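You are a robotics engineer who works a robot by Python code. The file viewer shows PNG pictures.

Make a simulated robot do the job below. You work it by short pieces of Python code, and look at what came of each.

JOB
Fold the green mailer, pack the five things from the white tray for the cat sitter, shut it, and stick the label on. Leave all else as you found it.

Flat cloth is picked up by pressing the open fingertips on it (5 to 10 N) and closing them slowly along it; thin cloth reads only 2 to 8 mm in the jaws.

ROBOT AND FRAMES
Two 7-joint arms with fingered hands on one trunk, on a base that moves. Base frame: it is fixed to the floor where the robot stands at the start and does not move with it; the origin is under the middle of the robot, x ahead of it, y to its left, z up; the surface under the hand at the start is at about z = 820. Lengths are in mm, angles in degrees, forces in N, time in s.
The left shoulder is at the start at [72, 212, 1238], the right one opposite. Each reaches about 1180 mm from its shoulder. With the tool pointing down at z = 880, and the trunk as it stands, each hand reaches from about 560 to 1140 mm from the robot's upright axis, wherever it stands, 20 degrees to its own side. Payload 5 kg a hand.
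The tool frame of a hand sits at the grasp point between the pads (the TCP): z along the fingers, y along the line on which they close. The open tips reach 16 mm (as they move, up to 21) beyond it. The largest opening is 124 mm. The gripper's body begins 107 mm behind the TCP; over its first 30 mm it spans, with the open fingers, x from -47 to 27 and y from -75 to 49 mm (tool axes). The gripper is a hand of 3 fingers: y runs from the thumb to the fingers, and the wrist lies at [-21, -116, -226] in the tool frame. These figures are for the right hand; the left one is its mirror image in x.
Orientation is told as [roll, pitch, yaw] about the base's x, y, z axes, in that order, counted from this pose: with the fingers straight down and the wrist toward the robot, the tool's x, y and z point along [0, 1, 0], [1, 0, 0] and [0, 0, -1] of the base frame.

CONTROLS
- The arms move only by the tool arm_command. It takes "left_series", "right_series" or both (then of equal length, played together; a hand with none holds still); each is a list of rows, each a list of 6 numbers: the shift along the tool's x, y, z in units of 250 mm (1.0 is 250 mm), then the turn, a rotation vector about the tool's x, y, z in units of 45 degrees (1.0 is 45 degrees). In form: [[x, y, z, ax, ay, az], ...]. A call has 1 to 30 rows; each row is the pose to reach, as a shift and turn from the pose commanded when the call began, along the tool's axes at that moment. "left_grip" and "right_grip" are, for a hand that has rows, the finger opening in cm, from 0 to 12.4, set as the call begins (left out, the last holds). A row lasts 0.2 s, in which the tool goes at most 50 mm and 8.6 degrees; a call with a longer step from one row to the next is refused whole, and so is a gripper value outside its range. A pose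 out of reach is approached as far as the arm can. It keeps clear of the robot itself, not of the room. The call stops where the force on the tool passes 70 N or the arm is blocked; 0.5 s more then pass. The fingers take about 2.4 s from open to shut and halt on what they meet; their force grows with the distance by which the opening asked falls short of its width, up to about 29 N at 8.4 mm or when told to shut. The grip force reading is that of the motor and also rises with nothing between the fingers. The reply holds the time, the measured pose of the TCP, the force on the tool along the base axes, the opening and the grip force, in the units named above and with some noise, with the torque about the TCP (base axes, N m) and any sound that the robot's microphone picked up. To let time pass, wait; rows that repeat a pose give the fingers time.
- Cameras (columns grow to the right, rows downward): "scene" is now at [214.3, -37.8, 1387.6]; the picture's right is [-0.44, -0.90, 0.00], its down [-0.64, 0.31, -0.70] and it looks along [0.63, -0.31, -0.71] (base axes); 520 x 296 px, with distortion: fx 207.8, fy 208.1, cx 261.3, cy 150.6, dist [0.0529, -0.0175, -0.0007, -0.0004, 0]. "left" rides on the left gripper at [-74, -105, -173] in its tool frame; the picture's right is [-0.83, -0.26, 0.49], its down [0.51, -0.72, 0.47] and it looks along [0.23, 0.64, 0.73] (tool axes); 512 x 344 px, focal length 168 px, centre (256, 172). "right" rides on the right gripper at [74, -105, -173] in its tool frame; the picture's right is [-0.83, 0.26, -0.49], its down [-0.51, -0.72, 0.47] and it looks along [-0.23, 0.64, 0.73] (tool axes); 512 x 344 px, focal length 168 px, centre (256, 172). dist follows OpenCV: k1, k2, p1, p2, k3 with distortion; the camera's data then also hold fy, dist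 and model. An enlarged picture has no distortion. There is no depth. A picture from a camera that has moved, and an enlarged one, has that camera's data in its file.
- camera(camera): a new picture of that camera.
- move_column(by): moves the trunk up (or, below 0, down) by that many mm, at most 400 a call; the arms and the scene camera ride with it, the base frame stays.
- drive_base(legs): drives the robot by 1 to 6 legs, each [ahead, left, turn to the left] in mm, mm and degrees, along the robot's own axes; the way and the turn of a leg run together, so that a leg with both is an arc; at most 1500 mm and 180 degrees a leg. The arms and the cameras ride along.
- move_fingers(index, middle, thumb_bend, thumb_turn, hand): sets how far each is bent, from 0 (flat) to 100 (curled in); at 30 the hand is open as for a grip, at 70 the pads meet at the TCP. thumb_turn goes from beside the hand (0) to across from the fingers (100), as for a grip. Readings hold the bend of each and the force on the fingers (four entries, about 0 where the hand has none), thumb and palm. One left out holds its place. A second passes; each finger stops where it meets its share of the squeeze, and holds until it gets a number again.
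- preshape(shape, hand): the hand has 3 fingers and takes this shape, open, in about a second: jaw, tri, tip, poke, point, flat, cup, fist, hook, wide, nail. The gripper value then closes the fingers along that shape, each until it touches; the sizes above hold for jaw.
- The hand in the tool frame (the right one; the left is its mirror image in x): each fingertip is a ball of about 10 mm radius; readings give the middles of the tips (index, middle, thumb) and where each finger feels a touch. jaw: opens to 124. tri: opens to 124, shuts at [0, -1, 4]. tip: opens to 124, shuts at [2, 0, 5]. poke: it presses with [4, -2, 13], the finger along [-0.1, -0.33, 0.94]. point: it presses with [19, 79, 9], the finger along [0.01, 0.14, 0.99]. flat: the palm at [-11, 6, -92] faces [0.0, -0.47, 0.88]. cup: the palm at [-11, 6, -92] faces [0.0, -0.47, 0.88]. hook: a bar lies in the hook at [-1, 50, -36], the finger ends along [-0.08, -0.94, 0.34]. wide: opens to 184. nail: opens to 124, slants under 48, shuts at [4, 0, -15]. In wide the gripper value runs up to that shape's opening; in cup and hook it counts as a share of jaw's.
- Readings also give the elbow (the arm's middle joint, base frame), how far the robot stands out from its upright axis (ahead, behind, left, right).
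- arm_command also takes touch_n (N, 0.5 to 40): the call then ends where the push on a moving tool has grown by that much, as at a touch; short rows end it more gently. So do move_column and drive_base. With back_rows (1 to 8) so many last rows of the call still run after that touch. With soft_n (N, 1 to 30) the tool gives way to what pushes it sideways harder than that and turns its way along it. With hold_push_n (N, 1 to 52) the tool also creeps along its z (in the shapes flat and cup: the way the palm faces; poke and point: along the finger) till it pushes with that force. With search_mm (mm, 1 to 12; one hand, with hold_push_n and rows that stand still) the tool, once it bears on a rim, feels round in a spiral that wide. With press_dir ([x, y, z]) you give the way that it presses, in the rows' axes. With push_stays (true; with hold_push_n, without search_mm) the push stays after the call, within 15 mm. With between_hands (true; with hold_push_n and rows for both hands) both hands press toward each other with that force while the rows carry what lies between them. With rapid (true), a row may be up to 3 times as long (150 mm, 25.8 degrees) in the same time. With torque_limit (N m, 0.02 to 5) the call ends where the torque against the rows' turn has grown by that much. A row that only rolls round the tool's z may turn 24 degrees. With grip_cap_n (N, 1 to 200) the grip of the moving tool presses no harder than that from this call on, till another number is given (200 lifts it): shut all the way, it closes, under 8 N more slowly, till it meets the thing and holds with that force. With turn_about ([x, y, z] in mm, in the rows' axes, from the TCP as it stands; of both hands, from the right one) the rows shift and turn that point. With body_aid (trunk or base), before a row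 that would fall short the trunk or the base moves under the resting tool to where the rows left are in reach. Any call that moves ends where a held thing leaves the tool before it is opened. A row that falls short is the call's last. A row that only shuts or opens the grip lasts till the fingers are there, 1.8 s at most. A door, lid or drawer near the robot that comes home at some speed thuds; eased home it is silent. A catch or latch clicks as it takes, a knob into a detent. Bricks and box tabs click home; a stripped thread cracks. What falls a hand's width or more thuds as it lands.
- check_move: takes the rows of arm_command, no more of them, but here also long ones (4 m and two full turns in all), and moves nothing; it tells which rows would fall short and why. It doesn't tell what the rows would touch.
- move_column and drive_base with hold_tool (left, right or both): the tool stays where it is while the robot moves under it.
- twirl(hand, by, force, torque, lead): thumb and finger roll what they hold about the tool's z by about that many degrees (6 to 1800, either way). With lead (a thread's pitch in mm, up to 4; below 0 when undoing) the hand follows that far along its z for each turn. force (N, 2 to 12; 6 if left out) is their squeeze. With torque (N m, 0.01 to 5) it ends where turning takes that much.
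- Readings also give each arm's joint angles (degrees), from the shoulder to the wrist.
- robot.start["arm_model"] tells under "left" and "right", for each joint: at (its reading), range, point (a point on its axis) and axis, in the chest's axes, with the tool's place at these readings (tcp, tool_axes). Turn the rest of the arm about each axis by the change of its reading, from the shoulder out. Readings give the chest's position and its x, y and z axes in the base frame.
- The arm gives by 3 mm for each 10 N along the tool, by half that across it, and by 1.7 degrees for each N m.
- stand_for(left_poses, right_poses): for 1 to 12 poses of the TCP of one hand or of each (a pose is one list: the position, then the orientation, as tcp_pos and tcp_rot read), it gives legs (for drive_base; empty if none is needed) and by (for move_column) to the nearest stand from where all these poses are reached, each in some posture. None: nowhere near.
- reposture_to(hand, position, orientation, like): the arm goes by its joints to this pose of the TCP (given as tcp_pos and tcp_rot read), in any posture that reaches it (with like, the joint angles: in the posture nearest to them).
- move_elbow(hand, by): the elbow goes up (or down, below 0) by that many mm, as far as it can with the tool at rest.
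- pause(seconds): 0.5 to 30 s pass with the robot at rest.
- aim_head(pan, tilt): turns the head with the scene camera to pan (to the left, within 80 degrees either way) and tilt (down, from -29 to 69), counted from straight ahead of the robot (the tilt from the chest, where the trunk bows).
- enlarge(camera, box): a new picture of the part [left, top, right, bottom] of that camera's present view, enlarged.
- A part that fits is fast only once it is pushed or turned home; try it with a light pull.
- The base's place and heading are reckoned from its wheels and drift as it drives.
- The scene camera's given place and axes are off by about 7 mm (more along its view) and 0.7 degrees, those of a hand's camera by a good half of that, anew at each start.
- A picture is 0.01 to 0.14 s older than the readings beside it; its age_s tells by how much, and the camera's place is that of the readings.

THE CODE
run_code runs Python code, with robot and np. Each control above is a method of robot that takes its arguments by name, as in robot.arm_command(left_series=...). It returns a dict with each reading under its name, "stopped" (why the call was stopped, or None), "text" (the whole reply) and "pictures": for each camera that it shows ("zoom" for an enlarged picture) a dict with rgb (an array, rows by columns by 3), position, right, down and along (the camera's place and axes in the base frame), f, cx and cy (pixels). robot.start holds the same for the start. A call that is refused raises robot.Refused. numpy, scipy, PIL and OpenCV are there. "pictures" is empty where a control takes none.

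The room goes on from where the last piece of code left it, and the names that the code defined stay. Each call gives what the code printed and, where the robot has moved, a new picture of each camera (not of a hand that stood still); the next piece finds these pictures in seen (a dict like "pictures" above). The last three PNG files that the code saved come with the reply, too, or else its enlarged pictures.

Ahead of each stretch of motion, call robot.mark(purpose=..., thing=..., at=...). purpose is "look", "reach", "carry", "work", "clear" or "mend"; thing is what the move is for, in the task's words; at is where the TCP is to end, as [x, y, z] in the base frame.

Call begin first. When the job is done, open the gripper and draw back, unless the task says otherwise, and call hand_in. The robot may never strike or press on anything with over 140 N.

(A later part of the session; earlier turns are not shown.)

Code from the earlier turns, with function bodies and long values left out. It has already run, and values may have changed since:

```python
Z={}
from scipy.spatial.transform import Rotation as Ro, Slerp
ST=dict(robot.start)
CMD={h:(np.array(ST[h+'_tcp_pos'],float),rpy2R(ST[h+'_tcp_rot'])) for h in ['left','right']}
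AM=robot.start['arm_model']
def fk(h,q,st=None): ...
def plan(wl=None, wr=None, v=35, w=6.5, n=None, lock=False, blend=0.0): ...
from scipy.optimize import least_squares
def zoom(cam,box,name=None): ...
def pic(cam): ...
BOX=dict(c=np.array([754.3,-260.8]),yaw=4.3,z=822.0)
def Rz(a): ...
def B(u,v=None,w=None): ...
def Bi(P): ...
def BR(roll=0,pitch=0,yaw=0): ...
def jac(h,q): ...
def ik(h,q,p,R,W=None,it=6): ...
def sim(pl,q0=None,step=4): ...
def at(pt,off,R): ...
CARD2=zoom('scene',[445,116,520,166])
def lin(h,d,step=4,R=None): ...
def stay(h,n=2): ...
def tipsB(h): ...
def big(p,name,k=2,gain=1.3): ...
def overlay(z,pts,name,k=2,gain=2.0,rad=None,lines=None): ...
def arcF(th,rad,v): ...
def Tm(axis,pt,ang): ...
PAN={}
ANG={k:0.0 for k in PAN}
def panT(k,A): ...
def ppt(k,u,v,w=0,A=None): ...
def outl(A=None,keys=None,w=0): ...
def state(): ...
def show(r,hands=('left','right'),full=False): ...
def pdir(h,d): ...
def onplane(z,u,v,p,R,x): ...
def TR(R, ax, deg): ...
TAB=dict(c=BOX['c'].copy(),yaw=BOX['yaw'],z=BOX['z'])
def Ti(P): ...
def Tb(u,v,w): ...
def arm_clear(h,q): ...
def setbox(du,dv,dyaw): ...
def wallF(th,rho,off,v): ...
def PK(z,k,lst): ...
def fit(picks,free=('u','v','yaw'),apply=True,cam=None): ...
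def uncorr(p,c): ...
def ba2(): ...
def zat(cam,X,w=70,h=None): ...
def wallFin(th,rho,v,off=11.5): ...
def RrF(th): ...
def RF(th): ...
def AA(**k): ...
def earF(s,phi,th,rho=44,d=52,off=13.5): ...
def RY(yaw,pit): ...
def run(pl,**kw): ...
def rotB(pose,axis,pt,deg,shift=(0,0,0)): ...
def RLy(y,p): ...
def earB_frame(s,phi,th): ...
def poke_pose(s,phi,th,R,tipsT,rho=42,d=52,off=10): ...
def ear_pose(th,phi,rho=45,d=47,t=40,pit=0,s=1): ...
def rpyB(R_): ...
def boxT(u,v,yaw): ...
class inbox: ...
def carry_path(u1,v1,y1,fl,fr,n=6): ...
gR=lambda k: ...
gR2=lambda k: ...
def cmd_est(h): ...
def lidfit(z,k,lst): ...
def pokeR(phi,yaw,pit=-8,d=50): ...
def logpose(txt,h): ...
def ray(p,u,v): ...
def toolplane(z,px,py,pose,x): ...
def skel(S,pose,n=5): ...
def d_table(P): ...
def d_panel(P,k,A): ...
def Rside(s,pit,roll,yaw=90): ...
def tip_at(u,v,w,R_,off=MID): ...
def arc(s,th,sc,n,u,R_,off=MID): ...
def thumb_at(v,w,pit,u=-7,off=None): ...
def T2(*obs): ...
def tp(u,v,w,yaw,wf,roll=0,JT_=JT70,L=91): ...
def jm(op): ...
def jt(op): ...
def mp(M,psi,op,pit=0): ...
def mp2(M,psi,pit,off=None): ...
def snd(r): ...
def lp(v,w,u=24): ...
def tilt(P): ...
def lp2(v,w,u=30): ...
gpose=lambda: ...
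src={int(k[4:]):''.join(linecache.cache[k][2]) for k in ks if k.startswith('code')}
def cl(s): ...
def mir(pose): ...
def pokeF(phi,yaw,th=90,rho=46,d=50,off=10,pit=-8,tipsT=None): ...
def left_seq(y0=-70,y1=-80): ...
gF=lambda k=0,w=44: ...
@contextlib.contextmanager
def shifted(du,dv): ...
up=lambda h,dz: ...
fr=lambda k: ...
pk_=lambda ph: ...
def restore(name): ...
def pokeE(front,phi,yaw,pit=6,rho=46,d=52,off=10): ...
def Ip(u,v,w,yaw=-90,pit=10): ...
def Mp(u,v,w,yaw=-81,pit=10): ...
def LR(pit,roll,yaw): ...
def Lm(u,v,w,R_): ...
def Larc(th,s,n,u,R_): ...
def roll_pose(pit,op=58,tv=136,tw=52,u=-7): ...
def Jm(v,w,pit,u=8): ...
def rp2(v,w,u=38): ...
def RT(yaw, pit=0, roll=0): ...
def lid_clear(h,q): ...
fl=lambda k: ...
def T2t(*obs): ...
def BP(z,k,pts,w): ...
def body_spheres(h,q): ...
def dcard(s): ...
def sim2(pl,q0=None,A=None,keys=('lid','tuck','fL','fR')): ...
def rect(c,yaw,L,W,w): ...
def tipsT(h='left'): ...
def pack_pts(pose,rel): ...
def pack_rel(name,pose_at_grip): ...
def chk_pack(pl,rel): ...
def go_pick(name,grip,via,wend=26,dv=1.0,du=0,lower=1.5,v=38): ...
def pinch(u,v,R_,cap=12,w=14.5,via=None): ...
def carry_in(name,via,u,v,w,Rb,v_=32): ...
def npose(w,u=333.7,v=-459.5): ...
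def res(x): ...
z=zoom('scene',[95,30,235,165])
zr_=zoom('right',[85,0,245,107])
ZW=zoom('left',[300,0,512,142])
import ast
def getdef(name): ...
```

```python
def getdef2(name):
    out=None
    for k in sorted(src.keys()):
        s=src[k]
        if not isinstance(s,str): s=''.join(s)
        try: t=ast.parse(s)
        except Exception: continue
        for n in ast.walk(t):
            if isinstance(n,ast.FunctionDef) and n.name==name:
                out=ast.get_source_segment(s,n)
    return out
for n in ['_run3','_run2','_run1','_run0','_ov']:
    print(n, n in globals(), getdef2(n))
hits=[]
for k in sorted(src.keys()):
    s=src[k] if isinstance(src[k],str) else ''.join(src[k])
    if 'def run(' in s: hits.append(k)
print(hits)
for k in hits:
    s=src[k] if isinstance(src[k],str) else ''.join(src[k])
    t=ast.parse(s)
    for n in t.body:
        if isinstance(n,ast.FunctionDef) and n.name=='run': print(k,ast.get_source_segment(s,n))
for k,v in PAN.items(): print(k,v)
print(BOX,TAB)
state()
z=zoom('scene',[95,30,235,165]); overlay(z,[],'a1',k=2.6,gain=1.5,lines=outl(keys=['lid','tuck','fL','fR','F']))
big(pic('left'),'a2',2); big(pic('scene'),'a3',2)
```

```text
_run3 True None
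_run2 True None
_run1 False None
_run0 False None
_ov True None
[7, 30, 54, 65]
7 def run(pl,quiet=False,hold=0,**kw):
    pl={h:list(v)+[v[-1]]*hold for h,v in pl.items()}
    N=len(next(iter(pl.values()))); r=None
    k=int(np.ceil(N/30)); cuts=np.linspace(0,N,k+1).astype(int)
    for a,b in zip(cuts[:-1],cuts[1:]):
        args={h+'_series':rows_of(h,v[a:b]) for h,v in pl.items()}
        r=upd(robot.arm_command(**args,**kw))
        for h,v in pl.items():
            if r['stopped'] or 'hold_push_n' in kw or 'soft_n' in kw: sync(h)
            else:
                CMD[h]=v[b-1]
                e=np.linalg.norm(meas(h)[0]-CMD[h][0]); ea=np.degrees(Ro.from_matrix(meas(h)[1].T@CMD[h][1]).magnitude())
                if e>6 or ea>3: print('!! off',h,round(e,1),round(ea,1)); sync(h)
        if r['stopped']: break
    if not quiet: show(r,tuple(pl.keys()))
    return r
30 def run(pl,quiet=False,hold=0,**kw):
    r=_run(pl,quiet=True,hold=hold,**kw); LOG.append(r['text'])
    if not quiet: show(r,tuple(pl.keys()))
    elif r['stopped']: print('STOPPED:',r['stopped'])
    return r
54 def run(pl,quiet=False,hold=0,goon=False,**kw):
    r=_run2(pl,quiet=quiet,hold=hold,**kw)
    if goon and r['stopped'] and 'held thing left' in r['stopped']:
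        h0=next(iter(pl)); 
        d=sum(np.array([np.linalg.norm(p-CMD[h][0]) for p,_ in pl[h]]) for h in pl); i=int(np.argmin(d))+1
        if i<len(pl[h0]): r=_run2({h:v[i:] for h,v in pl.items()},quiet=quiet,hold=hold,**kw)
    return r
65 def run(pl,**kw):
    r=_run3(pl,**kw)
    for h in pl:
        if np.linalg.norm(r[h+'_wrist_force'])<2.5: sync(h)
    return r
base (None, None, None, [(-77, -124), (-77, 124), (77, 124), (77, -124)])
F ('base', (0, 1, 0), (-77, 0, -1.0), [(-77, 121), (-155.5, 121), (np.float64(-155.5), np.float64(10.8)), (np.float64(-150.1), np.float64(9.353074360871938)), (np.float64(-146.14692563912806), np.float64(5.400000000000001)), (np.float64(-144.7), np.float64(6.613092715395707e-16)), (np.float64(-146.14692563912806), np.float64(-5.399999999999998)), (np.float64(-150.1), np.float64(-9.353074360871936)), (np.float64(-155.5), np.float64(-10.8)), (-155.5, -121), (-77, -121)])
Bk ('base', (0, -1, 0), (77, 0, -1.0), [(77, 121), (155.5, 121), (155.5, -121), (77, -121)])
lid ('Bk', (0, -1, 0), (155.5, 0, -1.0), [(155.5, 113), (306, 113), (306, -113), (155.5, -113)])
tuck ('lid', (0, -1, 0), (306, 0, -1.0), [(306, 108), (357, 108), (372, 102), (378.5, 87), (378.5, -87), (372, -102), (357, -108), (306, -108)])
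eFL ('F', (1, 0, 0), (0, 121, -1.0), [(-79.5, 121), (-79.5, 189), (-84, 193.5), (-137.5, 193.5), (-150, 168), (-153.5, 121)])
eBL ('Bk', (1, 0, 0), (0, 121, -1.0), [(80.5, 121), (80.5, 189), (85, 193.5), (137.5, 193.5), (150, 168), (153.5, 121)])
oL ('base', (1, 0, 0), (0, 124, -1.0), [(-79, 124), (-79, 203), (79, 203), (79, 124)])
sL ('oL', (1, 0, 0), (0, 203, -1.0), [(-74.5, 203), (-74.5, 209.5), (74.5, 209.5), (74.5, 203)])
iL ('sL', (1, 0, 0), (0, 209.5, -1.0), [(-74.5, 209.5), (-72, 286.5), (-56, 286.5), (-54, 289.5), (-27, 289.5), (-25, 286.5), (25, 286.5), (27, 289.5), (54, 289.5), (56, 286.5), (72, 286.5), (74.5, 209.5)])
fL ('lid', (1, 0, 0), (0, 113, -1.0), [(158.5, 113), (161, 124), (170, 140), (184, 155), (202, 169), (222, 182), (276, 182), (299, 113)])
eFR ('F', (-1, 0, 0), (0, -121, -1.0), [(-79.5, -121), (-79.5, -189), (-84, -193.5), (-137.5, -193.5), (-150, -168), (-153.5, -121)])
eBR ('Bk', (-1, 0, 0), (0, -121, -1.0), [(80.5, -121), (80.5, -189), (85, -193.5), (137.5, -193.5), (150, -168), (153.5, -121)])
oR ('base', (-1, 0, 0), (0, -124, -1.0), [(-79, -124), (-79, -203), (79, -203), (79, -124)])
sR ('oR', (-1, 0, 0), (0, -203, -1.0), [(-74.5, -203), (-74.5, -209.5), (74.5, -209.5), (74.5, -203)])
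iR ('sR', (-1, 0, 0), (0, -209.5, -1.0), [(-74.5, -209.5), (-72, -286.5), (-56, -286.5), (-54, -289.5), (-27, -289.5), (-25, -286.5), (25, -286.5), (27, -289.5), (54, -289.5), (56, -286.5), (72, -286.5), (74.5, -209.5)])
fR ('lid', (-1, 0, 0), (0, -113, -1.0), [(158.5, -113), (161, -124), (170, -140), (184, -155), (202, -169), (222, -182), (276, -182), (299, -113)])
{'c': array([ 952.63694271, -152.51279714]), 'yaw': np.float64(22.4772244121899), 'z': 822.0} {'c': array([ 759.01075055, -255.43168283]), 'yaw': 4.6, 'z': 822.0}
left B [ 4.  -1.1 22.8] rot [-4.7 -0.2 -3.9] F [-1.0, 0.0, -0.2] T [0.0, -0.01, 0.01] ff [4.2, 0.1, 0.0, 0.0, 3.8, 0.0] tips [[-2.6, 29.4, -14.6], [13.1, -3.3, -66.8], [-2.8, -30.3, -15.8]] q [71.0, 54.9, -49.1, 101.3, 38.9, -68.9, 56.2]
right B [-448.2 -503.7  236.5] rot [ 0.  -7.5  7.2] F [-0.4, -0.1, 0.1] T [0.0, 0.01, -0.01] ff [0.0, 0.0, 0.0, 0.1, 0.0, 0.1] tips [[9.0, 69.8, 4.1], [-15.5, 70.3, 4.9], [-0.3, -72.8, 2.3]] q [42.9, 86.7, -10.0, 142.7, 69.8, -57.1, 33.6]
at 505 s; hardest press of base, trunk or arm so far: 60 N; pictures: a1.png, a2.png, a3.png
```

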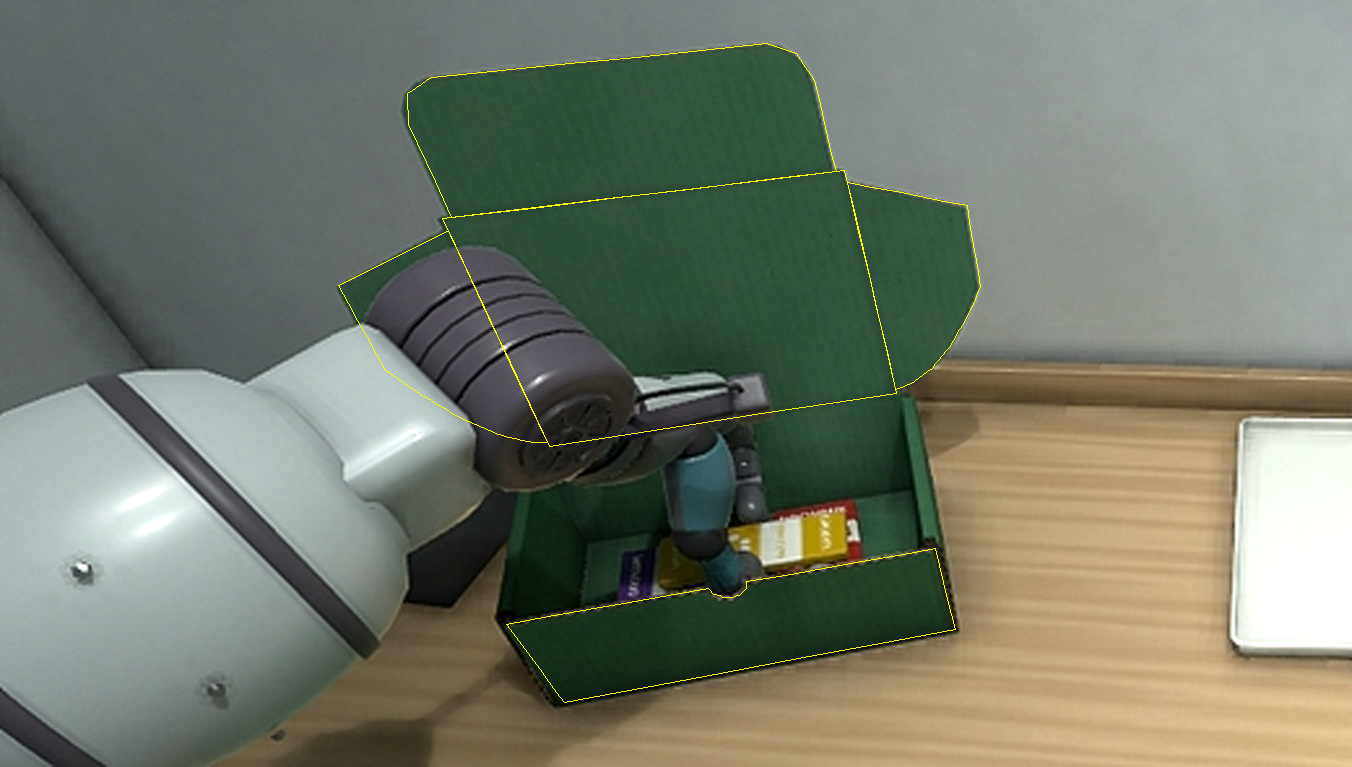

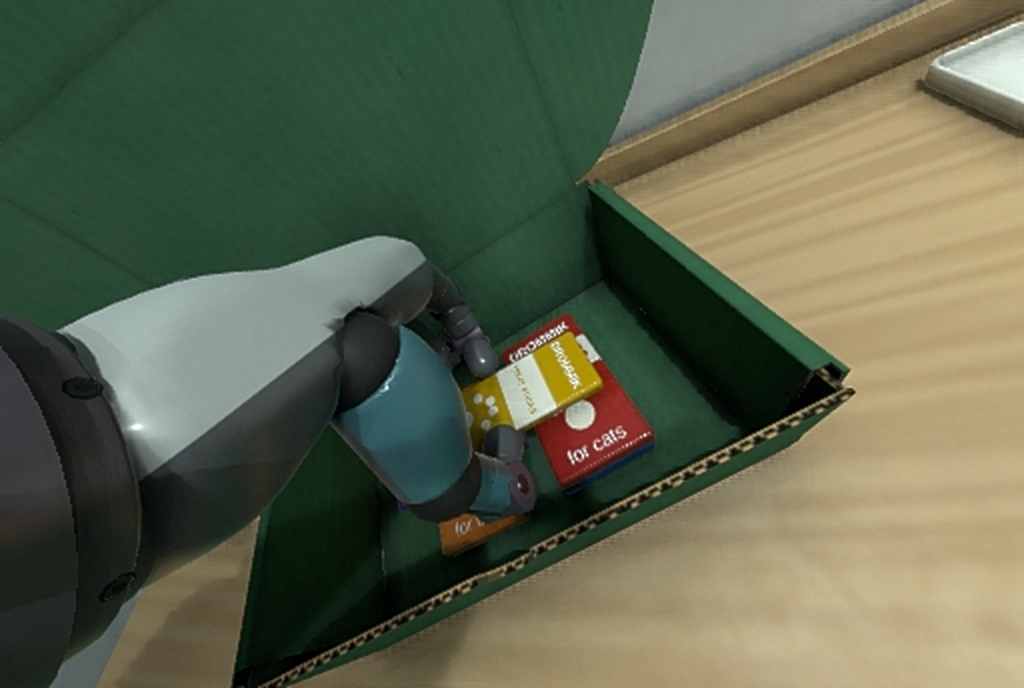

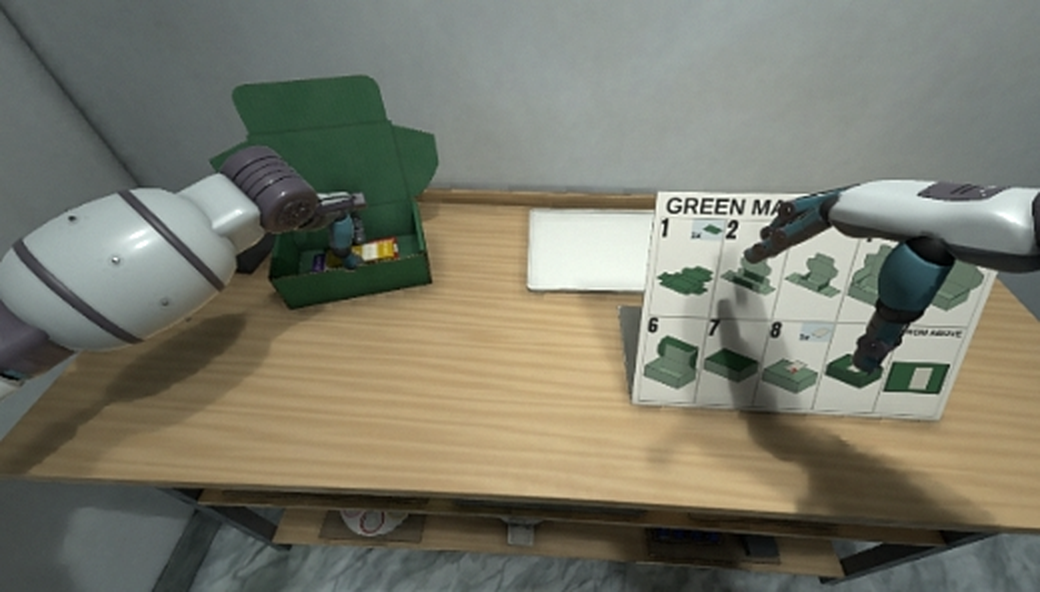

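```python
z1=zoom('scene',[318,155,410,207]); big(z1,'a1',2.4,1.1)
z2=zoom('scene',[405,155,497,212]); big(z2,'a2',2.4,1.1)
print(z1['rgb'].shape)
try:
    big(CARD2,'a3',2,1.1)
except Exception as e:
    print(e, type(Z), list(Z.keys())[:50])
```

```text
(295, 520, 3)
at 505 s; hardest press of base, trunk or arm so far: 60 N; pictures: a1.png, a2.png, a3.png
```

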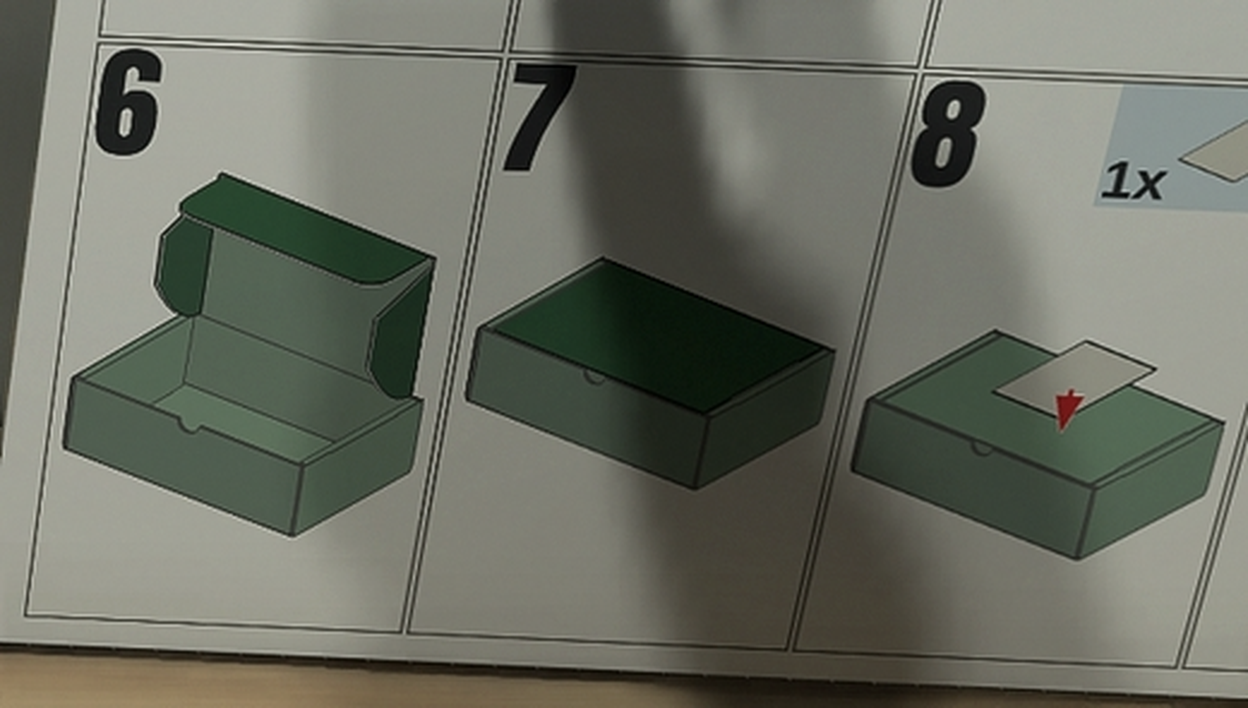

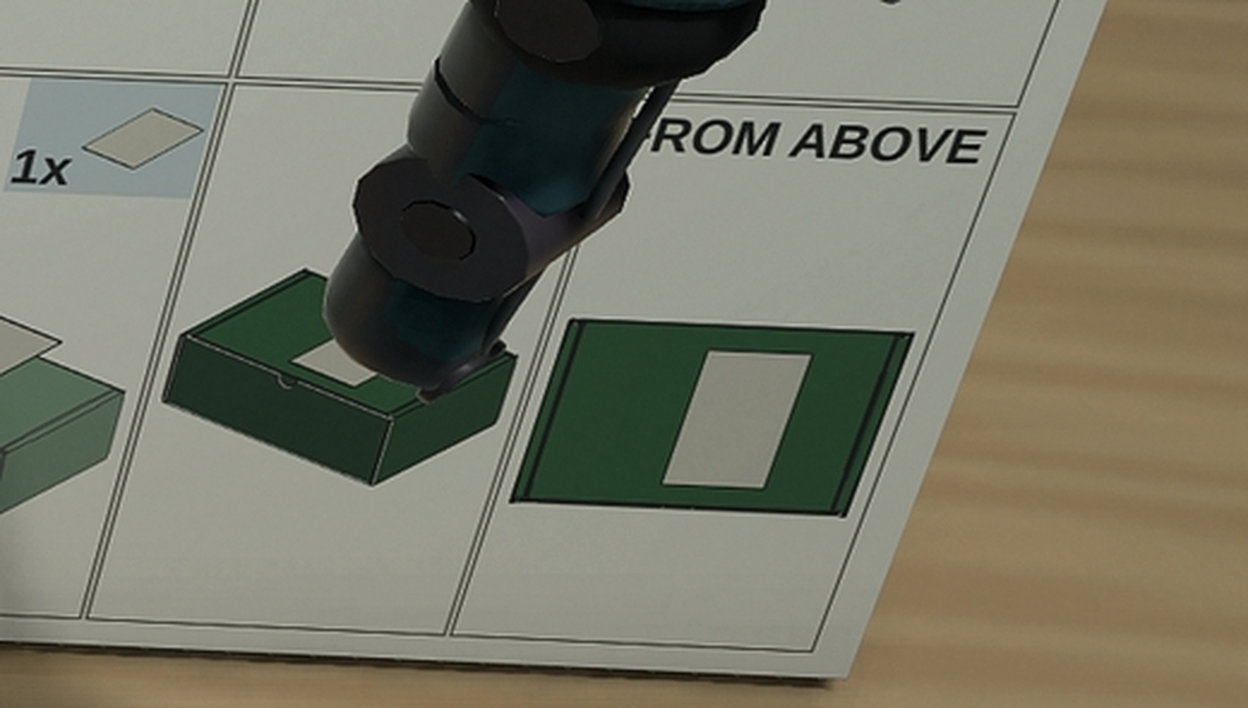

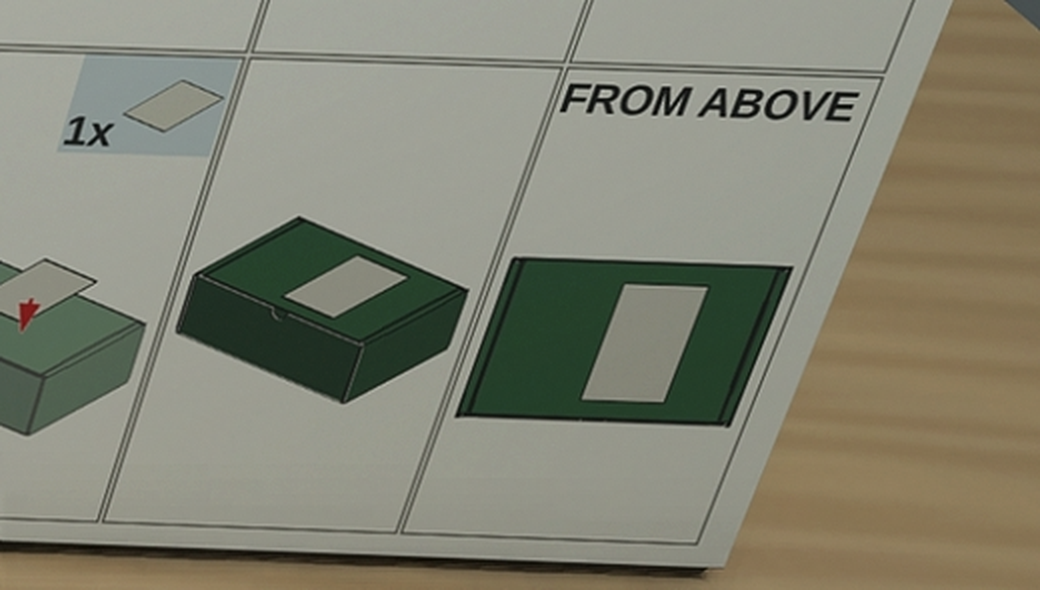

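```python
def hand_sph(h,op):
    sx=1 if h=='right' else -1; o=op/2; S=[]
    def chain(name,pts,n=4):
        for i in range(len(pts)-1):
            for t in np.linspace(0,1,n,endpoint=False):
                a=np.array(pts[i],float)*(1-t)+np.array(pts[i+1],float)*t
                S.append((name+('0' if (i==0 and t==0) else ''),a))
        S.append((name,np.array(pts[-1],float)))
    for nm,x in(('i',8.5),('m',-15.5)):
        chain(nm,[(x,o+9.5,4.5,9),(x,o+18.5,-12,10.5),(x,o+23,-42,12),(x,37,-97,14)])
    ty=-o-10.5
    chain('t',[(0,ty,3.3,9),(0,min(ty-2,ty+0.45*(-58-ty)-4) if ty>-66 else ty+2,-20,12),(0,-58,-55,17),(-4,-42,-110,23)])
    for x in(-20,14):
        for y,z in((22,-110),(-10,-122),(-30,-140),(-55,-165)): S.append(('p',np.array([x,y,z,18.])))
    S.append(('c',np.array([74,-105,-173,25.]))); S.append(('c',np.array([40,-95,-175,25.])))
    S.append(('w',np.array([-15,-85,-195,48.])))
    N=[s[0] for s in S]; Q=np.array([s[1] for s in S]); Q[:,0]*=sx
    return np.array(N),Q
def polyd(Q2,poly):
    P=np.array(poly,float); A_=P; B_=np.roll(P,-1,0); E=B_-A_
    t=np.clip(((Q2[:,None]-A_)*E).sum(-1)/(E**2).sum(-1),0,1); d=np.linalg.norm(Q2[:,None]-(A_+t[...,None]*E),axis=-1).min(1)
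    cr=E[:,0]*(Q2[:,None,1]-A_[:,1])-E[:,1]*(Q2[:,None,0]-A_[:,0])
    ins=(cr>=0).all(1)|(cr<=0).all(1)
    return np.where(ins,0,d)
POLY={k:PAN[k][3] for k in PAN}; POLY['F']=[(-77,121),(-155.5,121),(-155.5,-121),(-77,-121)]
def dpan(Pb,k,A):
    T=np.linalg.inv(panT(k,A)); Q=Pb@T[:3,:3].T+T[:3,3]
    return np.hypot(polyd(Q[:,:2],POLY[k]),Q[:,2]+1.25)-1.25, Q
def hclear(h,pose,op,A,keys=('lid','tuck','fL','fR','F','Bk','oL','oR','iL','iR')):
    N,Q=hand_sph(h,op); Pb=Bi(pose[0]+Q[:,:3]@pose[1].T); out={}
    for k in keys:
        d,_=dpan(Pb,k,A); d=d-Q[:,3]
        out[k]={n:round(float(d[N==n].min()),1) for n in dict.fromkeys(N) if d[N==n].min()<12}
    return {k:v for k,v in out.items() if v}
def Aal(alpha,**k): return AA(lid=180-alpha-ANG['Bk'],**k)
print(ppt('lid',155.5,0,0),ppt('lid',306,0,0),ppt('tuck',378.5,0,0), ppt('F',-155.5,0,0))
print(AM['left']['range'])
def tuckpose(alpha,th,pit,d=42,v=0):
    R=RY(0,pit); P=B(ppt('tuck',306+d,v,-1.25,Aal(alpha,tuck=th)))
    return at(P,(1.8,0,4),R),R
keysY1=[(95.6,0,-15),(97,15,-23),(98,30,-32),(98,45,-41),(98,60,-50),(98,75,-58),(98,90,-65),(98,102,-70)]
for a,t,p in keysY1:
    ps=tuckpose(a,t,p); print(a,t,p,Bi(ps[0]).round(1),hclear('left',ps,2.5,Aal(a,tuck=t)))
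p0=tuckpose(*keysY1[0])
wl=[(B(4,-1,130),CMD['left'][1]),(B(12,0,250),RY(0,-8)),(B(55,0,335),RY(0,-15)),(B(95,0,325),RY(0,-15)),p0]+[tuckpose(*k) for k in keysY1[1:]]
pl=plan(wl,None,v=30,w=5)
print(sim2(pl))
q=np.array(ST['left_joint angles'],float)
for i,(p,R) in enumerate(pl['left']):
    q,e=ik('left',q,p,R)
    if i%3==0 or i==len(pl['left'])-1: print(i,Bi(p).round(0),q.round(0),round(e,1),Ti(fk('left',q)[2][3]).round(0))
```

```text
[82.84649177  0.         77.29879896] [ 97.52252337   0.         227.08152192] [104.59237248   0.         299.23598979] [-84.63994716   0.          77.13373924]
[[-66.0, 170.0], [-23.0, 147.0], [-147.0, 147.0], [2.0, 144.0], [-164.0, 164.0], [-115.0, 115.0], [-172.0, 172.0]]
95.6 0 -15 [101.8  -1.8 272.6] {'tuck': {np.str_('i0'): -0.0, np.str_('i'): -1.0, np.str_('m0'): -0.0, np.str_('m'): -1.0, np.str_('t0'): 1.0, np.str_('t'): 8.1}}
97 15 -23 [ 95.   -1.8 271.9] {'tuck': {np.str_('i0'): 0.3, np.str_('i'): 1.0, np.str_('m0'): 0.3, np.str_('m'): 1.0, np.str_('t0'): 1.3, np.str_('t'): 8.0}}
98 30 -32 [ 87.2  -1.8 268.7] {'tuck': {np.str_('i0'): 0.4, np.str_('i'): 1.5, np.str_('m0'): 0.4, np.str_('m'): 1.5, np.str_('t0'): 1.4, np.str_('t'): 7.8}}
98 45 -41 [ 77.1  -1.8 262.9] {'tuck': {np.str_('i0'): 0.5, np.str_('i'): 2.1, np.str_('m0'): 0.5, np.str_('m'): 2.1, np.str_('t0'): 1.5, np.str_('t'): 7.4}}
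98 60 -50 [ 68.8  -1.8 254.9] {'tuck': {np.str_('i0'): 0.5, np.str_('i'): 2.5, np.str_('m0'): 0.5, np.str_('m'): 2.5, np.str_('t0'): 1.5, np.str_('t'): 6.7}}
98 75 -58 [ 62.8  -1.8 245. ] {'tuck': {np.str_('i0'): 0.3, np.str_('i'): 2.8, np.str_('m0'): 0.3, np.str_('m'): 2.8, np.str_('t0'): 1.2, np.str_('t'): 5.7}}
98 90 -65 [ 59.6  -1.8 234. ] {'tuck': {np.str_('i0'): -0.1, np.str_('i'): 2.9, np.str_('m0'): -0.1, np.str_('m'): 2.9, np.str_('t0'): 0.8, np.str_('t'): 4.3}}
98 102 -70 [ 59.1  -1.8 224.9] {'tuck': {np.str_('i0'): -0.6, np.str_('i'): 2.7, np.str_('m0'): -0.6, np.str_('m'): 2.7, np.str_('t0'): 0.2, np.str_('t'): 2.7}}
left n 25 q [ 63.  55. -50. 111. -47. -63.  96.] card 343 lid 46 wall 225 table 99 q6max 88 err 0.0
{'left': array([ 62.75692072,  55.02095122, -49.5727163 , 110.65079643,
       -46.58797979, -63.21474417,  95.90679003])}
0 [ 4. -1. 53.] [ 73.  55. -48. 102.  41. -71.  56.] 0.0 [-287.  337.  231.]
3 [  5.  -1. 142.] [ 79.  56. -46. 105.  45. -79.  54.] 0.0 [-272.  341.  260.]
6 [ 11.  -0. 232.] [ 86.  55. -46. 108.  41. -87.  56.] 0.0 [-250.  336.  287.]
9 [ 44.   0. 314.] [ 92.  53. -45. 105.  38. -89.  53.] 0.0 [-225.  326.  312.]
12 [ 98.  -1. 301.] [ 93.  50. -47.  98.  35. -83.  50.] 0.0 [-209.  310.  307.]
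15 [ 93.  -2. 271.] [ 86.  53. -47. 104.  24. -75.  57.] 0.0 [-240.  327.  282.]
18 [ 78.  -2. 264.] [ 79.  56. -48. 112.   4. -69.  69.] 0.0 [-276.  343.  259.]
21 [ 65.  -2. 249.] [ 70.  57. -49. 114. -20. -65.  81.] 0.0 [-305.  347.  229.]
24 [ 59.  -2. 225.] [ 63.  55. -50. 111. -47. -63.  96.] 0.0 [-323.  336.  191.]
at 505 s; hardest press of base, trunk or arm so far: 60 N; pictures: none, as the robot has not moved
```

```python
def hclear(h,pose,op,A,keys=('lid','tuck','fL','fR','F','Bk','oL','oR','iL','iR'),lim=12):
    N,Q=hand_sph(h,op); Pb=Bi(pose[0]+Q[:,:3]@pose[1].T); out={}
    for k in keys:
        d,_=dpan(Pb,k,A); d=d-Q[:,3]
        out[k]={str(n):round(float(d[N==n].min()),1) for n in dict.fromkeys(N) if d[N==n].min()<lim}
    return {k:v for k,v in out.items() if v}
def Rl(alpha,yaw,roll,pit=0):
    # right hand orientation in the frame of the lid (alpha=90: lid upright)
    R=TR(TR(BR(0,0,yaw),'y',-roll),'x',pit)
    ax=Rz(BOX['yaw'])@np.array([0,-1.,0])
    return Ro.from_rotvec(ax*np.radians(90-alpha)).as_matrix()@R
def flapfit(alpha,phi,op,roll,pit,s=80,d=50,tk=50,x0=None):
    A=Aal(alpha,fR=phi,fL=phi,tuck=tk); N,Q=hand_sph('right',op)
    isT=np.array([n.startswith('t') for n in N]); isF=np.array([n[0] in 'im' for n in N])
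    def mk(x):
        R=Rl(alpha,x[0],roll,pit); T=B(ppt('fR',155.5+s,-113-d,-2.5-x[1],A)); return at(T,jt(op),R),R
    def f(x):
        ps=mk(x); Pb=Bi(ps[0]+Q[:,:3]@ps[1].T)
        dt,Qf=dpan(Pb,'fR',A); dl,Ql=dpan(Pb,'lid',A)
        return [(dt-Q[:,3])[isT].min(),(Ql[:,2]-Q[:,3])[isF].min()]
    r=least_squares(f,x0 if x0 is not None else [115-phi*0.4,25.]); ps=mk(r.x)
    M=Bi(ps[0]+ps[1]@jm(op)); Ml=(np.linalg.inv(panT('lid',A))@np.r_[M,1])[:3]
    return ps,r.x,Ml-[155.5,0,0],A
for (op,roll,pit) in((55,40,0),(55,30,0),(55,35,-15),(55,35,15)):
    print('op,roll,pit',op,roll,pit); x0=None
    for phi in (0,15,30,45,60,75,93):
        ps,x,Ml,A=flapfit(95,phi,op,roll,pit,x0=x0); x0=x
        print(' ',phi,x.round(1),'M',Ml.round(0),'tcp',Bi(ps[0]).round(0),hclear('right',ps,op,A,lim=10))
```

```text
op,roll,pit 55 40 0
  0 [126.1  22.6] M [ 89. -95.   9.] tcp [  91. -134.  159.] {'lid': {'m0': -0.0, 'm': 3.1}, 'fR': {'t': 0.0}}
  15 [113.7  20.9] M [ 89. -93.   9.] tcp [  82. -133.  160.] {'lid': {'m0': -0.0, 'm': 3.0}, 'fR': {'t': 0.0}}
  30 [101.5  19. ] M [ 89. -91.   9.] tcp [  74. -130.  161.] {'lid': {'m0': 0.0, 'm': 2.7}, 'fR': {'t0': 9.8, 't': 0.0}}
  45 [90.  16.7] M [ 89. -86.   9.] tcp [  66. -123.  161.] {'lid': {'m0': 0.0, 'm': 2.3}, 'fR': {'t0': 7.6, 't': 0.0}}
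  60 [79.7 14. ] M [ 89. -80.   9.] tcp [  60. -114.  162.] {'lid': {'m0': 0.0, 'm': 1.8}, 'fR': {'t0': 4.8, 't': 0.0}}
  75 [71.9 10.7] M [ 89. -70.   9.] tcp [  56. -101.  162.] {'lid': {'m0': -0.0, 'm': 1.4}, 'fR': {'t0': 1.6, 't': 0.0}}
  93 [67.2  9.1] M [ 89. -57.   9.] tcp [ 53. -85. 163.] {'lid': {'m0': 0.0, 'm': 1.2}, 'fR': {'t0': 0.0, 't': 1.0}}
op,roll,pit 55 30 0
  0 [126.   21.5] M [ 86. -94.   9.] tcp [  90. -133.  160.] {'lid': {'m0': -0.0, 'm': 2.6}, 'tuck': {'m': 6.8}, 'fR': {'t': -0.0}}
  15 [113.7  19.7] M [ 86. -93.   9.] tcp [  82. -133.  160.] {'lid': {'m0': -0.0, 'm': 2.4}, 'tuck': {'m': 4.4, 'p': 4.8}, 'fR': {'t': -0.0}}
  30 [101.7  17.8] M [ 86. -90.   9.] tcp [  73. -129.  161.] {'lid': {'m0': 0.0, 'm': 2.1}, 'tuck': {'m': 5.0, 'p': -2.6}, 'fR': {'t0': 8.6, 't': 0.0}}
  45 [90.4 15.5] M [ 86. -85.   9.] tcp [  66. -122.  162.] {'lid': {'m0': 0.0, 'm': 1.7}, 'tuck': {'m': 5.7, 'p': -5.9}, 'fR': {'t0': 6.4, 't': 0.0}}
  60 [80.4 13.1] M [ 86. -79.   9.] tcp [  60. -113.  162.] {'lid': {'m0': 0.0, 'm': 1.3}, 'tuck': {'m': 5.2, 'p': -5.8}, 'fR': {'t0': 3.9, 't': 0.0}}
  75 [72.8  9.8] M [ 86. -69.   9.] tcp [  55. -100.  163.] {'lid': {'m0': 0.0, 'm': 0.9}, 'tuck': {'m': 4.2, 'p': -5.6}, 'fR': {'t0': 0.6, 't': -0.0}}
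  93 [68.3  9.1] M [ 86. -56.   9.] tcp [ 53. -85. 163.] {'lid': {'m0': 0.0, 'm': 0.7}, 'tuck': {'m': 3.4, 'p': -5.8}, 'fR': {'t0': 0.0, 't': 1.4}}
op,roll,pit 55 35 -15
  0 [113.9  16.2] M [103. -96.   9.] tcp [  88. -133.  168.] {'lid': {'m0': -0.0, 'm': 2.5}, 'tuck': {'m': 10.0}, 'fR': {'m0': 9.9, 't0': 6.9, 't': 0.0}}
  15 [101.6  14.7] M [103. -94.   9.] tcp [  80. -132.  168.] {'lid': {'m0': -0.0, 'm': 2.4}, 'tuck': {'m': 8.2}, 'fR': {'t0': 5.5, 't': 0.0}}
  30 [89.7 13.1] M [103. -91.   9.] tcp [  72. -128.  169.] {'lid': {'m0': -0.0, 'm': 2.2}, 'tuck': {'m': 6.4}, 'fR': {'t0': 3.9, 't': 0.0}}
  45 [78.6 11.2] M [103. -86.   9.] tcp [  65. -121.  170.] {'lid': {'m0': -0.0, 'm': 2.0}, 'tuck': {'m': 6.2}, 'fR': {'t0': 2.0, 't': 0.0}}
  60 [69.   9.2] M [103. -80.   9.] tcp [  60. -111.  170.] {'lid': {'m0': 0.0, 'm': 1.7}, 'tuck': {'m': 6.0, 'p': 8.0}, 'fR': {'t0': 0.0, 't': 0.0}}
  75 [62.3  9.2] M [103. -73.   9.] tcp [  56. -101.  170.] {'lid': {'m0': 0.0, 'm': 1.4}, 'tuck': {'m': 6.0, 'p': 7.1}, 'fR': {'t0': -0.0, 't': 0.8}}
  93 [57.8  9.1] M [103. -60.   9.] tcp [ 54. -87. 171.] {'lid': {'m0': 0.0, 'm': 1.3}, 'tuck': {'m': 5.7, 'p': 7.8}, 'fR': {'t0': -0.0, 't': 2.0}}
op,roll,pit 55 35 15
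  0 [140.9  29.2] M [ 72. -99.   9.] tcp [  94. -137.  151.] {'lid': {'m0': 0.0, 'm': 3.4}, 'fR': {'m0': 7.3, 'm': 9.8, 't': -0.0}}
  15 [128.1  27.9] M [ 72. -97.   9.] tcp [  85. -137.  152.] {'lid': {'m0': -0.0, 'm': 3.2}, 'fR': {'m0': 8.7, 't': 0.0}}
  30 [115.5  26.4] M [ 72. -95.   9.] tcp [  77. -135.  153.] {'lid': {'m0': -0.0, 'm': 2.8}, 'fR': {'t': 0.0}}
  45 [103.4  24.6] M [ 72. -91.   9.] tcp [  68. -129.  153.] {'lid': {'m0': -0.0, 'm': 2.3}, 'fR': {'t': 0.0}}
  60 [92.2 22.1] M [ 72. -86.   9.] tcp [  61. -121.  154.] {'lid': {'m0': -0.0, 'm': 1.7}, 'fR': {'t': 0.0}}
  75 [82.8 18.6] M [ 72. -77.   9.] tcp [  56. -109.  154.] {'lid': {'m0': 0.0, 'm': 1.2}, 'fR': {'t0': 9.5, 't': 0.0}}
  93 [76.3 12.3] M [ 72. -60.   9.] tcp [ 52. -89. 155.] {'lid': {'m0': 0.0, 'm': 0.8}, 'fR': {'t0': 3.3, 't': -0.0}}
at 505 s; hardest press of base, trunk or arm so far: 60 N; pictures: none, as the robot has not moved
```

```python
print({k:v for k,v in ST.items() if not k.startswith(('left_','right_')) and k!='text'})
def qtrace(h,poses,q0=None,pr=True):
    q=np.array(ST[h+'_joint angles'] if q0 is None else q0,float); out=[]
    for p,R in poses:
        q,e=ik(h,q,p,R,it=12); pts=fk(h,q)[2]; out.append((q.copy(),e,Ti(pts[3]),Ti(pts[5])))
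    return out
for (op,roll,pit) in((55,40,0),(55,40,-15),(55,50,0),(55,50,-15),(45,45,-8)):
    print('== op,roll,pit',op,roll,pit); x0=None; K=[]
    for phi in (0,30,60,93):
        ps,x,Ml,A=flapfit(95,phi,op,roll,pit,x0=x0); x0=x; K.append(ps); print('  ',phi,x.round(0),end=';')
    print()
    pre=(K[0][0]-K[0][1][:,2]*80,K[0][1])
    wr=[(Tb(-60,-300,260),RT(50,-10,0)),(Tb(120,-120,260),Rl(95,80,roll*0.7,pit)),pre]+K
    pl=plan(None,wr,v=35,w=6)
    sim2(pl,None,Aal(95,tuck=50))
    tr=qtrace('right',pl['right'])
    i0=int(np.argmin([np.linalg.norm(p-K[0][0]) for p,_ in pl['right']]))
    for i in (i0,len(tr)-1): print('   R',tr[i][0].round(0),round(tr[i][1],1),tr[i][2].round(0),tr[i][3].round(0))
    wl=[mir(pre)]+[mir(k) for k in K]
    pl=plan(wl,None,v=35,w=6); sim2(pl,None,Aal(95,tuck=50))
    tr=qtrace('left',pl['left'])
    i0=int(np.argmin([np.linalg.norm(p-mir(K[0])[0]) for p,_ in pl['left']]))
    for i in (i0,len(tr)-1): print('   L',tr[i][0].round(0),round(tr[i][1],1),tr[i][2].round(0),tr[i][3].round(0))
```

```text
{'stopped': "stopped in row 5 (left hand): the force on the tool changed by as much as was asked; the commanded pose now lies on the row's line, as far along as the tool got", 'time_s': 505.2, 'trunk travel left (down, up)': [-435.0, 129.0], 'robot x, y, heading': [185.4, -550.6, 4.0], 'stands out': [873.0, 260.0, 683.0, 772.0], 'chest position': [241.8, -547.8, 1249.7], 'chest axes': [[0.8881, 0.0625, -0.4554], [-0.0701, 0.9975, 0.0], [0.4543, 0.0319, 0.8903]], 'head pan, tilt': [4.1, 48.0], 'arm_model': {'left': {'at': [69.63, 6.71, -23.15, 113.12, 9.12, -115.15, 26.57], 'range': [[-66.0, 170.0], [-23.0, 147.0], [-147.0, 147.0], [2.0, 144.0], [-164.0, 164.0], [-115.0, 115.0], [-172.0, 172.0]], 'point': [[20.0, 127.9, 0.0], [20.0, 211.7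, 0.0], [153.6, 228.5, -49.6], [478.4, 253.6, -135.0], [509.8, 194.7, -5.3], [500.3, 73.1, 269.0], [549.9, 73.1, 245.2]], 'axis': [[0.0, -1.0, 0.0], [0.348, 0.0, 0.9375], [-0.9311, -0.1168, 0.3457], [-0.0362, -0.9132, -0.406], [0.0316, 0.405, -0.9138], [-0.194, -0.8944, -0.4031], [-0.901, -0.0001, 0.4338]], 'slides': [False, False, False, False, False, False, False], 'tcp': [706.6, 51.8, 121.7], 'tool_axes': [[-0.0001, 1.0, 0.0], [0.8887, 0.0, 0.4585], [0.4585, 0.0001, -0.8887]]}, 'right': {'at': [35.79, 84.14, -12.41, 108.26, 68.86, -53.6, 24.39], 'range': [[-66.0, 170.0], [-23.0, 147.0], [-147.0, 147.0], [2.0, 144.0], [-164.0, 164.0], [-115.0, 115.0], [-172.0, 172.0]], 'point': [[20.0, -128.0, 0.0], [20.0, -211.7, 0.0], [28.6, -354.5, -11.9], [81.5, -686.8, -25.4], [214.3, -673.5, 33.3], [470.3, -573.7, 154.5], [519.8, -573.7, 130.7]], 'axis': [[0.0, -1.0, 0.0], [-0.8112, 0.0, -0.5848], [0.0597, -0.9948, -0.0828], [-0.3937, -0.0997, 0.9138], [0.8524, 0.3325, 0.4036], [0.1789, -0.9106, 0.3724], [0.9013, -0.0001, -0.4331]], 'slides': [False, False, False, False, False, False, False], 'tcp': [676.7, -552.4, 7.3], 'tool_axes': [[-0.0001, 1.0, -0.0003], [0.8884, 0.0002, 0.4592], [0.4592, -0.0003, -0.8884]]}}, "left joints allow a turn about the tool's z of": [210.0, -130.0], "right joints allow a turn about the tool's z of": [0.0, -220.0], 'the left forearm leant on something, up to 61 N': '', 'hardest press of base, trunk or arm so far': '60 N', 'stops so far': 1, 'stopped in row 6 (left hand)': "the force on the tool changed by as much as was asked; the commanded pose now lies on the row's line, as far along as the tool got", 'stopped in row 9 (right hand)': "the force on the tool changed by as much as was asked; the commanded pose now lies on the row's line, as far along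 as the tool got", 'taken': '', 'stopped in row 3 (left hand)': 'the held thing left the tool; the commanded pose is now the measured one', 'stopped in row 2 (right hand)': 'the held thing left the tool; the commanded pose is now the measured one', 'stopped in row 4 (left hand)': "the force on the tool changed by as much as was asked; the commanded pose now lies on the row's line, as far along as the tool got", 'stopped in row 2 (left hand)': "the force on the tool changed by as much as was asked; the commanded pose now lies on the row's line, as far along as the tool got", 'stopped in row 3 (right hand)': "the force on the tool changed by as much as was asked; the commanded pose now lies on the row's line, as far along as the tool got", 'stopped in row 10 (right hand)': "the force on the tool changed by as much as was asked; the commanded pose now lies on the row's line, as far along as the tool got", 'stopped in row 8 (right hand)': "the force on the tool changed by as much as was asked; the commanded pose now lies on the row's line, as far along as the tool got", 'stopped in row 7 (right hand)': 'the held thing left the tool; the commanded pose is now the measured one', 'stopped in row 1 (right hand)': 'the held thing left the tool; the commanded pose is now the measured one', 'stopped in row 4 (right hand)': 'the held thing left the tool; the commanded pose is now the measured one', 'heard': 'click, click', 'stopped in row 5 (left hand)': "the force on the tool changed by as much as was asked; the commanded pose now lies on the row's line, as far along as the tool got"}
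== op,roll,pit 55 40 0
   0 [126.  23.];   30 [101.  19.];   60 [80. 14.];   93 [67.  9.];
right n 36 q [ 97.   2. -66.  73.  49. -59. -33.] card -14 lid 6 wall 584 table 117 q6max 88 err 10.1
   R [ 109.  -15.  -47.    9.   97.  -86. -137.] 7.0 [ -67. -318.  381.] [ 353. -182.  349.]
   R [ 97.   1. -66.  73.  49. -59. -33.] 0.0 [ -69. -446.  265.] [156. -77. 363.]
left n 33 q [ 82.  67. -52. 102.  60. -53. -26.] card 391 lid 6 wall 160 table 108 q6max 85 err 0.1
   L [  83.   59.  -42.   68.  115.  -78. -116.] 0.0 [-278.  356.  291.] [161. 387. 350.]
   L [ 82.  67. -52. 102.  60. -53. -26.] 0.1 [-326.  388.  312.] [ 69. 193. 363.]
== op,roll,pit 55 40 -15
   0 [113.  18.];   30 [89. 14.];   60 [68. 10.];   93 [56.  9.];
right n 34 q [ 90.   4. -60.  78.  43. -53. -29.] card -38 lid 12 wall 601 table 109 q6max 88 err 8.0
   R [ 105.  -11.  -43.   18.  101.  -83. -125.] 0.1 [ -62. -353.  344.] [ 356. -207.  328.]
   R [ 91.   4. -60.  78.  44. -52. -29.] 0.0 [ -86. -466.  221.] [ 146. -109.  343.]
left n 32 q [ 76.  70. -50. 105.  56. -40. -18.] card 392 lid 12 wall 122 table 109 q6max 85 err 0.2
   L [  80.   58.  -38.   64.  123.  -78. -115.] 0.0 [-280.  353.  277.] [155. 417. 328.]
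   L [ 76.  70. -50. 105.  56. -40. -18.] 0.2 [-359.  402.  315.] [ 42. 214. 343.]
== op,roll,pit 55 50 0
   0 [126.  24.];   30 [101.  20.];   60 [79. 15.];   93 [66.  9.];
right n 37 q [ 92.   2. -65.  78.  34. -58. -31.] card -39 lid 25 wall 581 table 117 q6max 84 err 0.3
   R [ 100.   -5.  -48.   33.  100.  -78. -132.] 0.0 [ -63. -394.  301.] [ 337. -204.  325.]
   R [ 92.   2. -65.  78.  34. -58. -31.] 0.0 [ -82. -449.  231.] [122. -71. 340.]
left n 34 q [ 79.  68. -53. 107.  44. -50. -19.] card 389 lid 25 wall 149 table 108 q6max 74 err 0.2
   L [  80.   61.  -42.   69.  122.  -73. -128.] 0.0 [-298.  366.  286.] [142. 403. 325.]
   L [ 79.  68. -53. 107.  44. -50. -19.] 0.1 [-337.  391.  308.] [ 45. 169. 339.]
== op,roll,pit 55 50 -15
   0 [112.  20.];   30 [87. 17.];   60 [65. 12.];   93 [53.  9.];
right n 35 q [ 86.   3. -59.  82.  28. -53. -28.] card -52 lid 27 wall 592 table 108 q6max 84 err 0.1
   R [ 100.   -7.  -43.   28.  104.  -79. -132.] 0.1 [ -64. -386.  302.] [ 348. -223.  307.]
   R [ 86.   3. -59.  82.  28. -53. -28.] 0.0 [-102. -456.  190.] [113. -92. 323.]
left n 33 q [ 74.  70. -50. 109.  37. -42.  -8.] card 390 lid 27 wall 127 table 108 q6max 74 err 0.2
   L [  77.   60.  -38.   66.  129.  -74. -126.] 0.0 [-299.  362.  274.] [139. 424. 307.]
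   L [ 74.  70. -50. 109.  37. -42.  -8.] 0.2 [-360.  400.  307.] [ 25. 181. 323.]
== op,roll,pit 45 45 -8
   0 [120.  16.];   30 [93. 14.];   60 [70. 11.];   93 [56.  9.];
right n 36 q [ 92.   2. -63.  79.  34. -57. -24.] card -40 lid 18 wall 589 table 114 q6max 85 err 0.2
   R [ 100.   -6.  -47.   31.  100.  -79. -125.] 0.0 [ -62. -390.  307.] [ 342. -209.  329.]
   R [ 92.   2. -63.  79.  34. -57. -24.] 0.0 [ -83. -454.  228.] [128. -82. 343.]
left n 34 q [ 77.  68. -50. 107.  45. -49. -12.] card 391 lid 18 wall 133 table 108 q6max 81 err 0.1
   L [  79.   61.  -39.   68.  122.  -74. -119.] 0.0 [-297.  365.  282.] [141. 409. 329.]
   L [ 77.  68. -50. 107.  45. -49. -12.] 0.1 [-344.  394.  307.] [ 43. 181. 343.]
at 505 s; hardest press of base, trunk or arm so far: 60 N; pictures: none, as the robot has not moved
```

```python
import dis
print(shifted, getattr(shifted,'__wrapped__',None))
f=getattr(shifted,'__wrapped__',shifted)
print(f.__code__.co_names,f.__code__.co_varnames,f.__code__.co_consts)
print(getdef2('fk'))
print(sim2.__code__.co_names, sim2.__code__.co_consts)
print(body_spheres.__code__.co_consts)
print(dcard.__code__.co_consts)
for k in sorted(src.keys()):
    s=src[k] if isinstance(src[k],str) else ''.join(src[k])
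    for l in s.split('\n'):
        if 'drive_base' in l or 'move_column' in l or 'move_elbow' in l: print(k,l[:200])
```

```text
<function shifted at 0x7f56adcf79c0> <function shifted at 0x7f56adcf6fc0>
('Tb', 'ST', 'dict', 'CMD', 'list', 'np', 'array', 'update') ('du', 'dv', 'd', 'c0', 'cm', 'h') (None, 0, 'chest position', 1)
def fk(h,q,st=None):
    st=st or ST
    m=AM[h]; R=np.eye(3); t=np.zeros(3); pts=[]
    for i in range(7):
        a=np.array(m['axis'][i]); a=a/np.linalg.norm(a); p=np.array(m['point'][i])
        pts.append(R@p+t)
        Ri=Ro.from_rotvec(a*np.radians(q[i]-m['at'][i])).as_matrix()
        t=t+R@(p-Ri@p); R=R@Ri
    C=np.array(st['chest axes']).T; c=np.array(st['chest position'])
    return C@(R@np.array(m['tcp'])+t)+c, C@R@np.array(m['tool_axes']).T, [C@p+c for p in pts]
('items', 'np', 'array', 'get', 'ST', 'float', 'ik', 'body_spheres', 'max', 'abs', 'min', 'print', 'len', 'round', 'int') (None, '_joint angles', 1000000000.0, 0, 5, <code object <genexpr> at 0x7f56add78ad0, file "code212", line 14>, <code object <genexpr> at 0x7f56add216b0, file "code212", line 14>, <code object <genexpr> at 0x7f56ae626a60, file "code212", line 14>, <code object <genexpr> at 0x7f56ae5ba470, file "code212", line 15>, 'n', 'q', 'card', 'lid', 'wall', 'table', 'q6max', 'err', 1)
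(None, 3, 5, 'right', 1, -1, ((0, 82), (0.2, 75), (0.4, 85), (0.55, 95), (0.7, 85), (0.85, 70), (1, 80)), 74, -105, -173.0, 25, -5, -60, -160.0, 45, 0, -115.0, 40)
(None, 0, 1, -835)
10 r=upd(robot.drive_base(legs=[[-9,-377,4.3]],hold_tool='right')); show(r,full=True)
at 505 s; hardest press of base, trunk or arm so far: 60 N; pictures: none, as the robot has not moved
```

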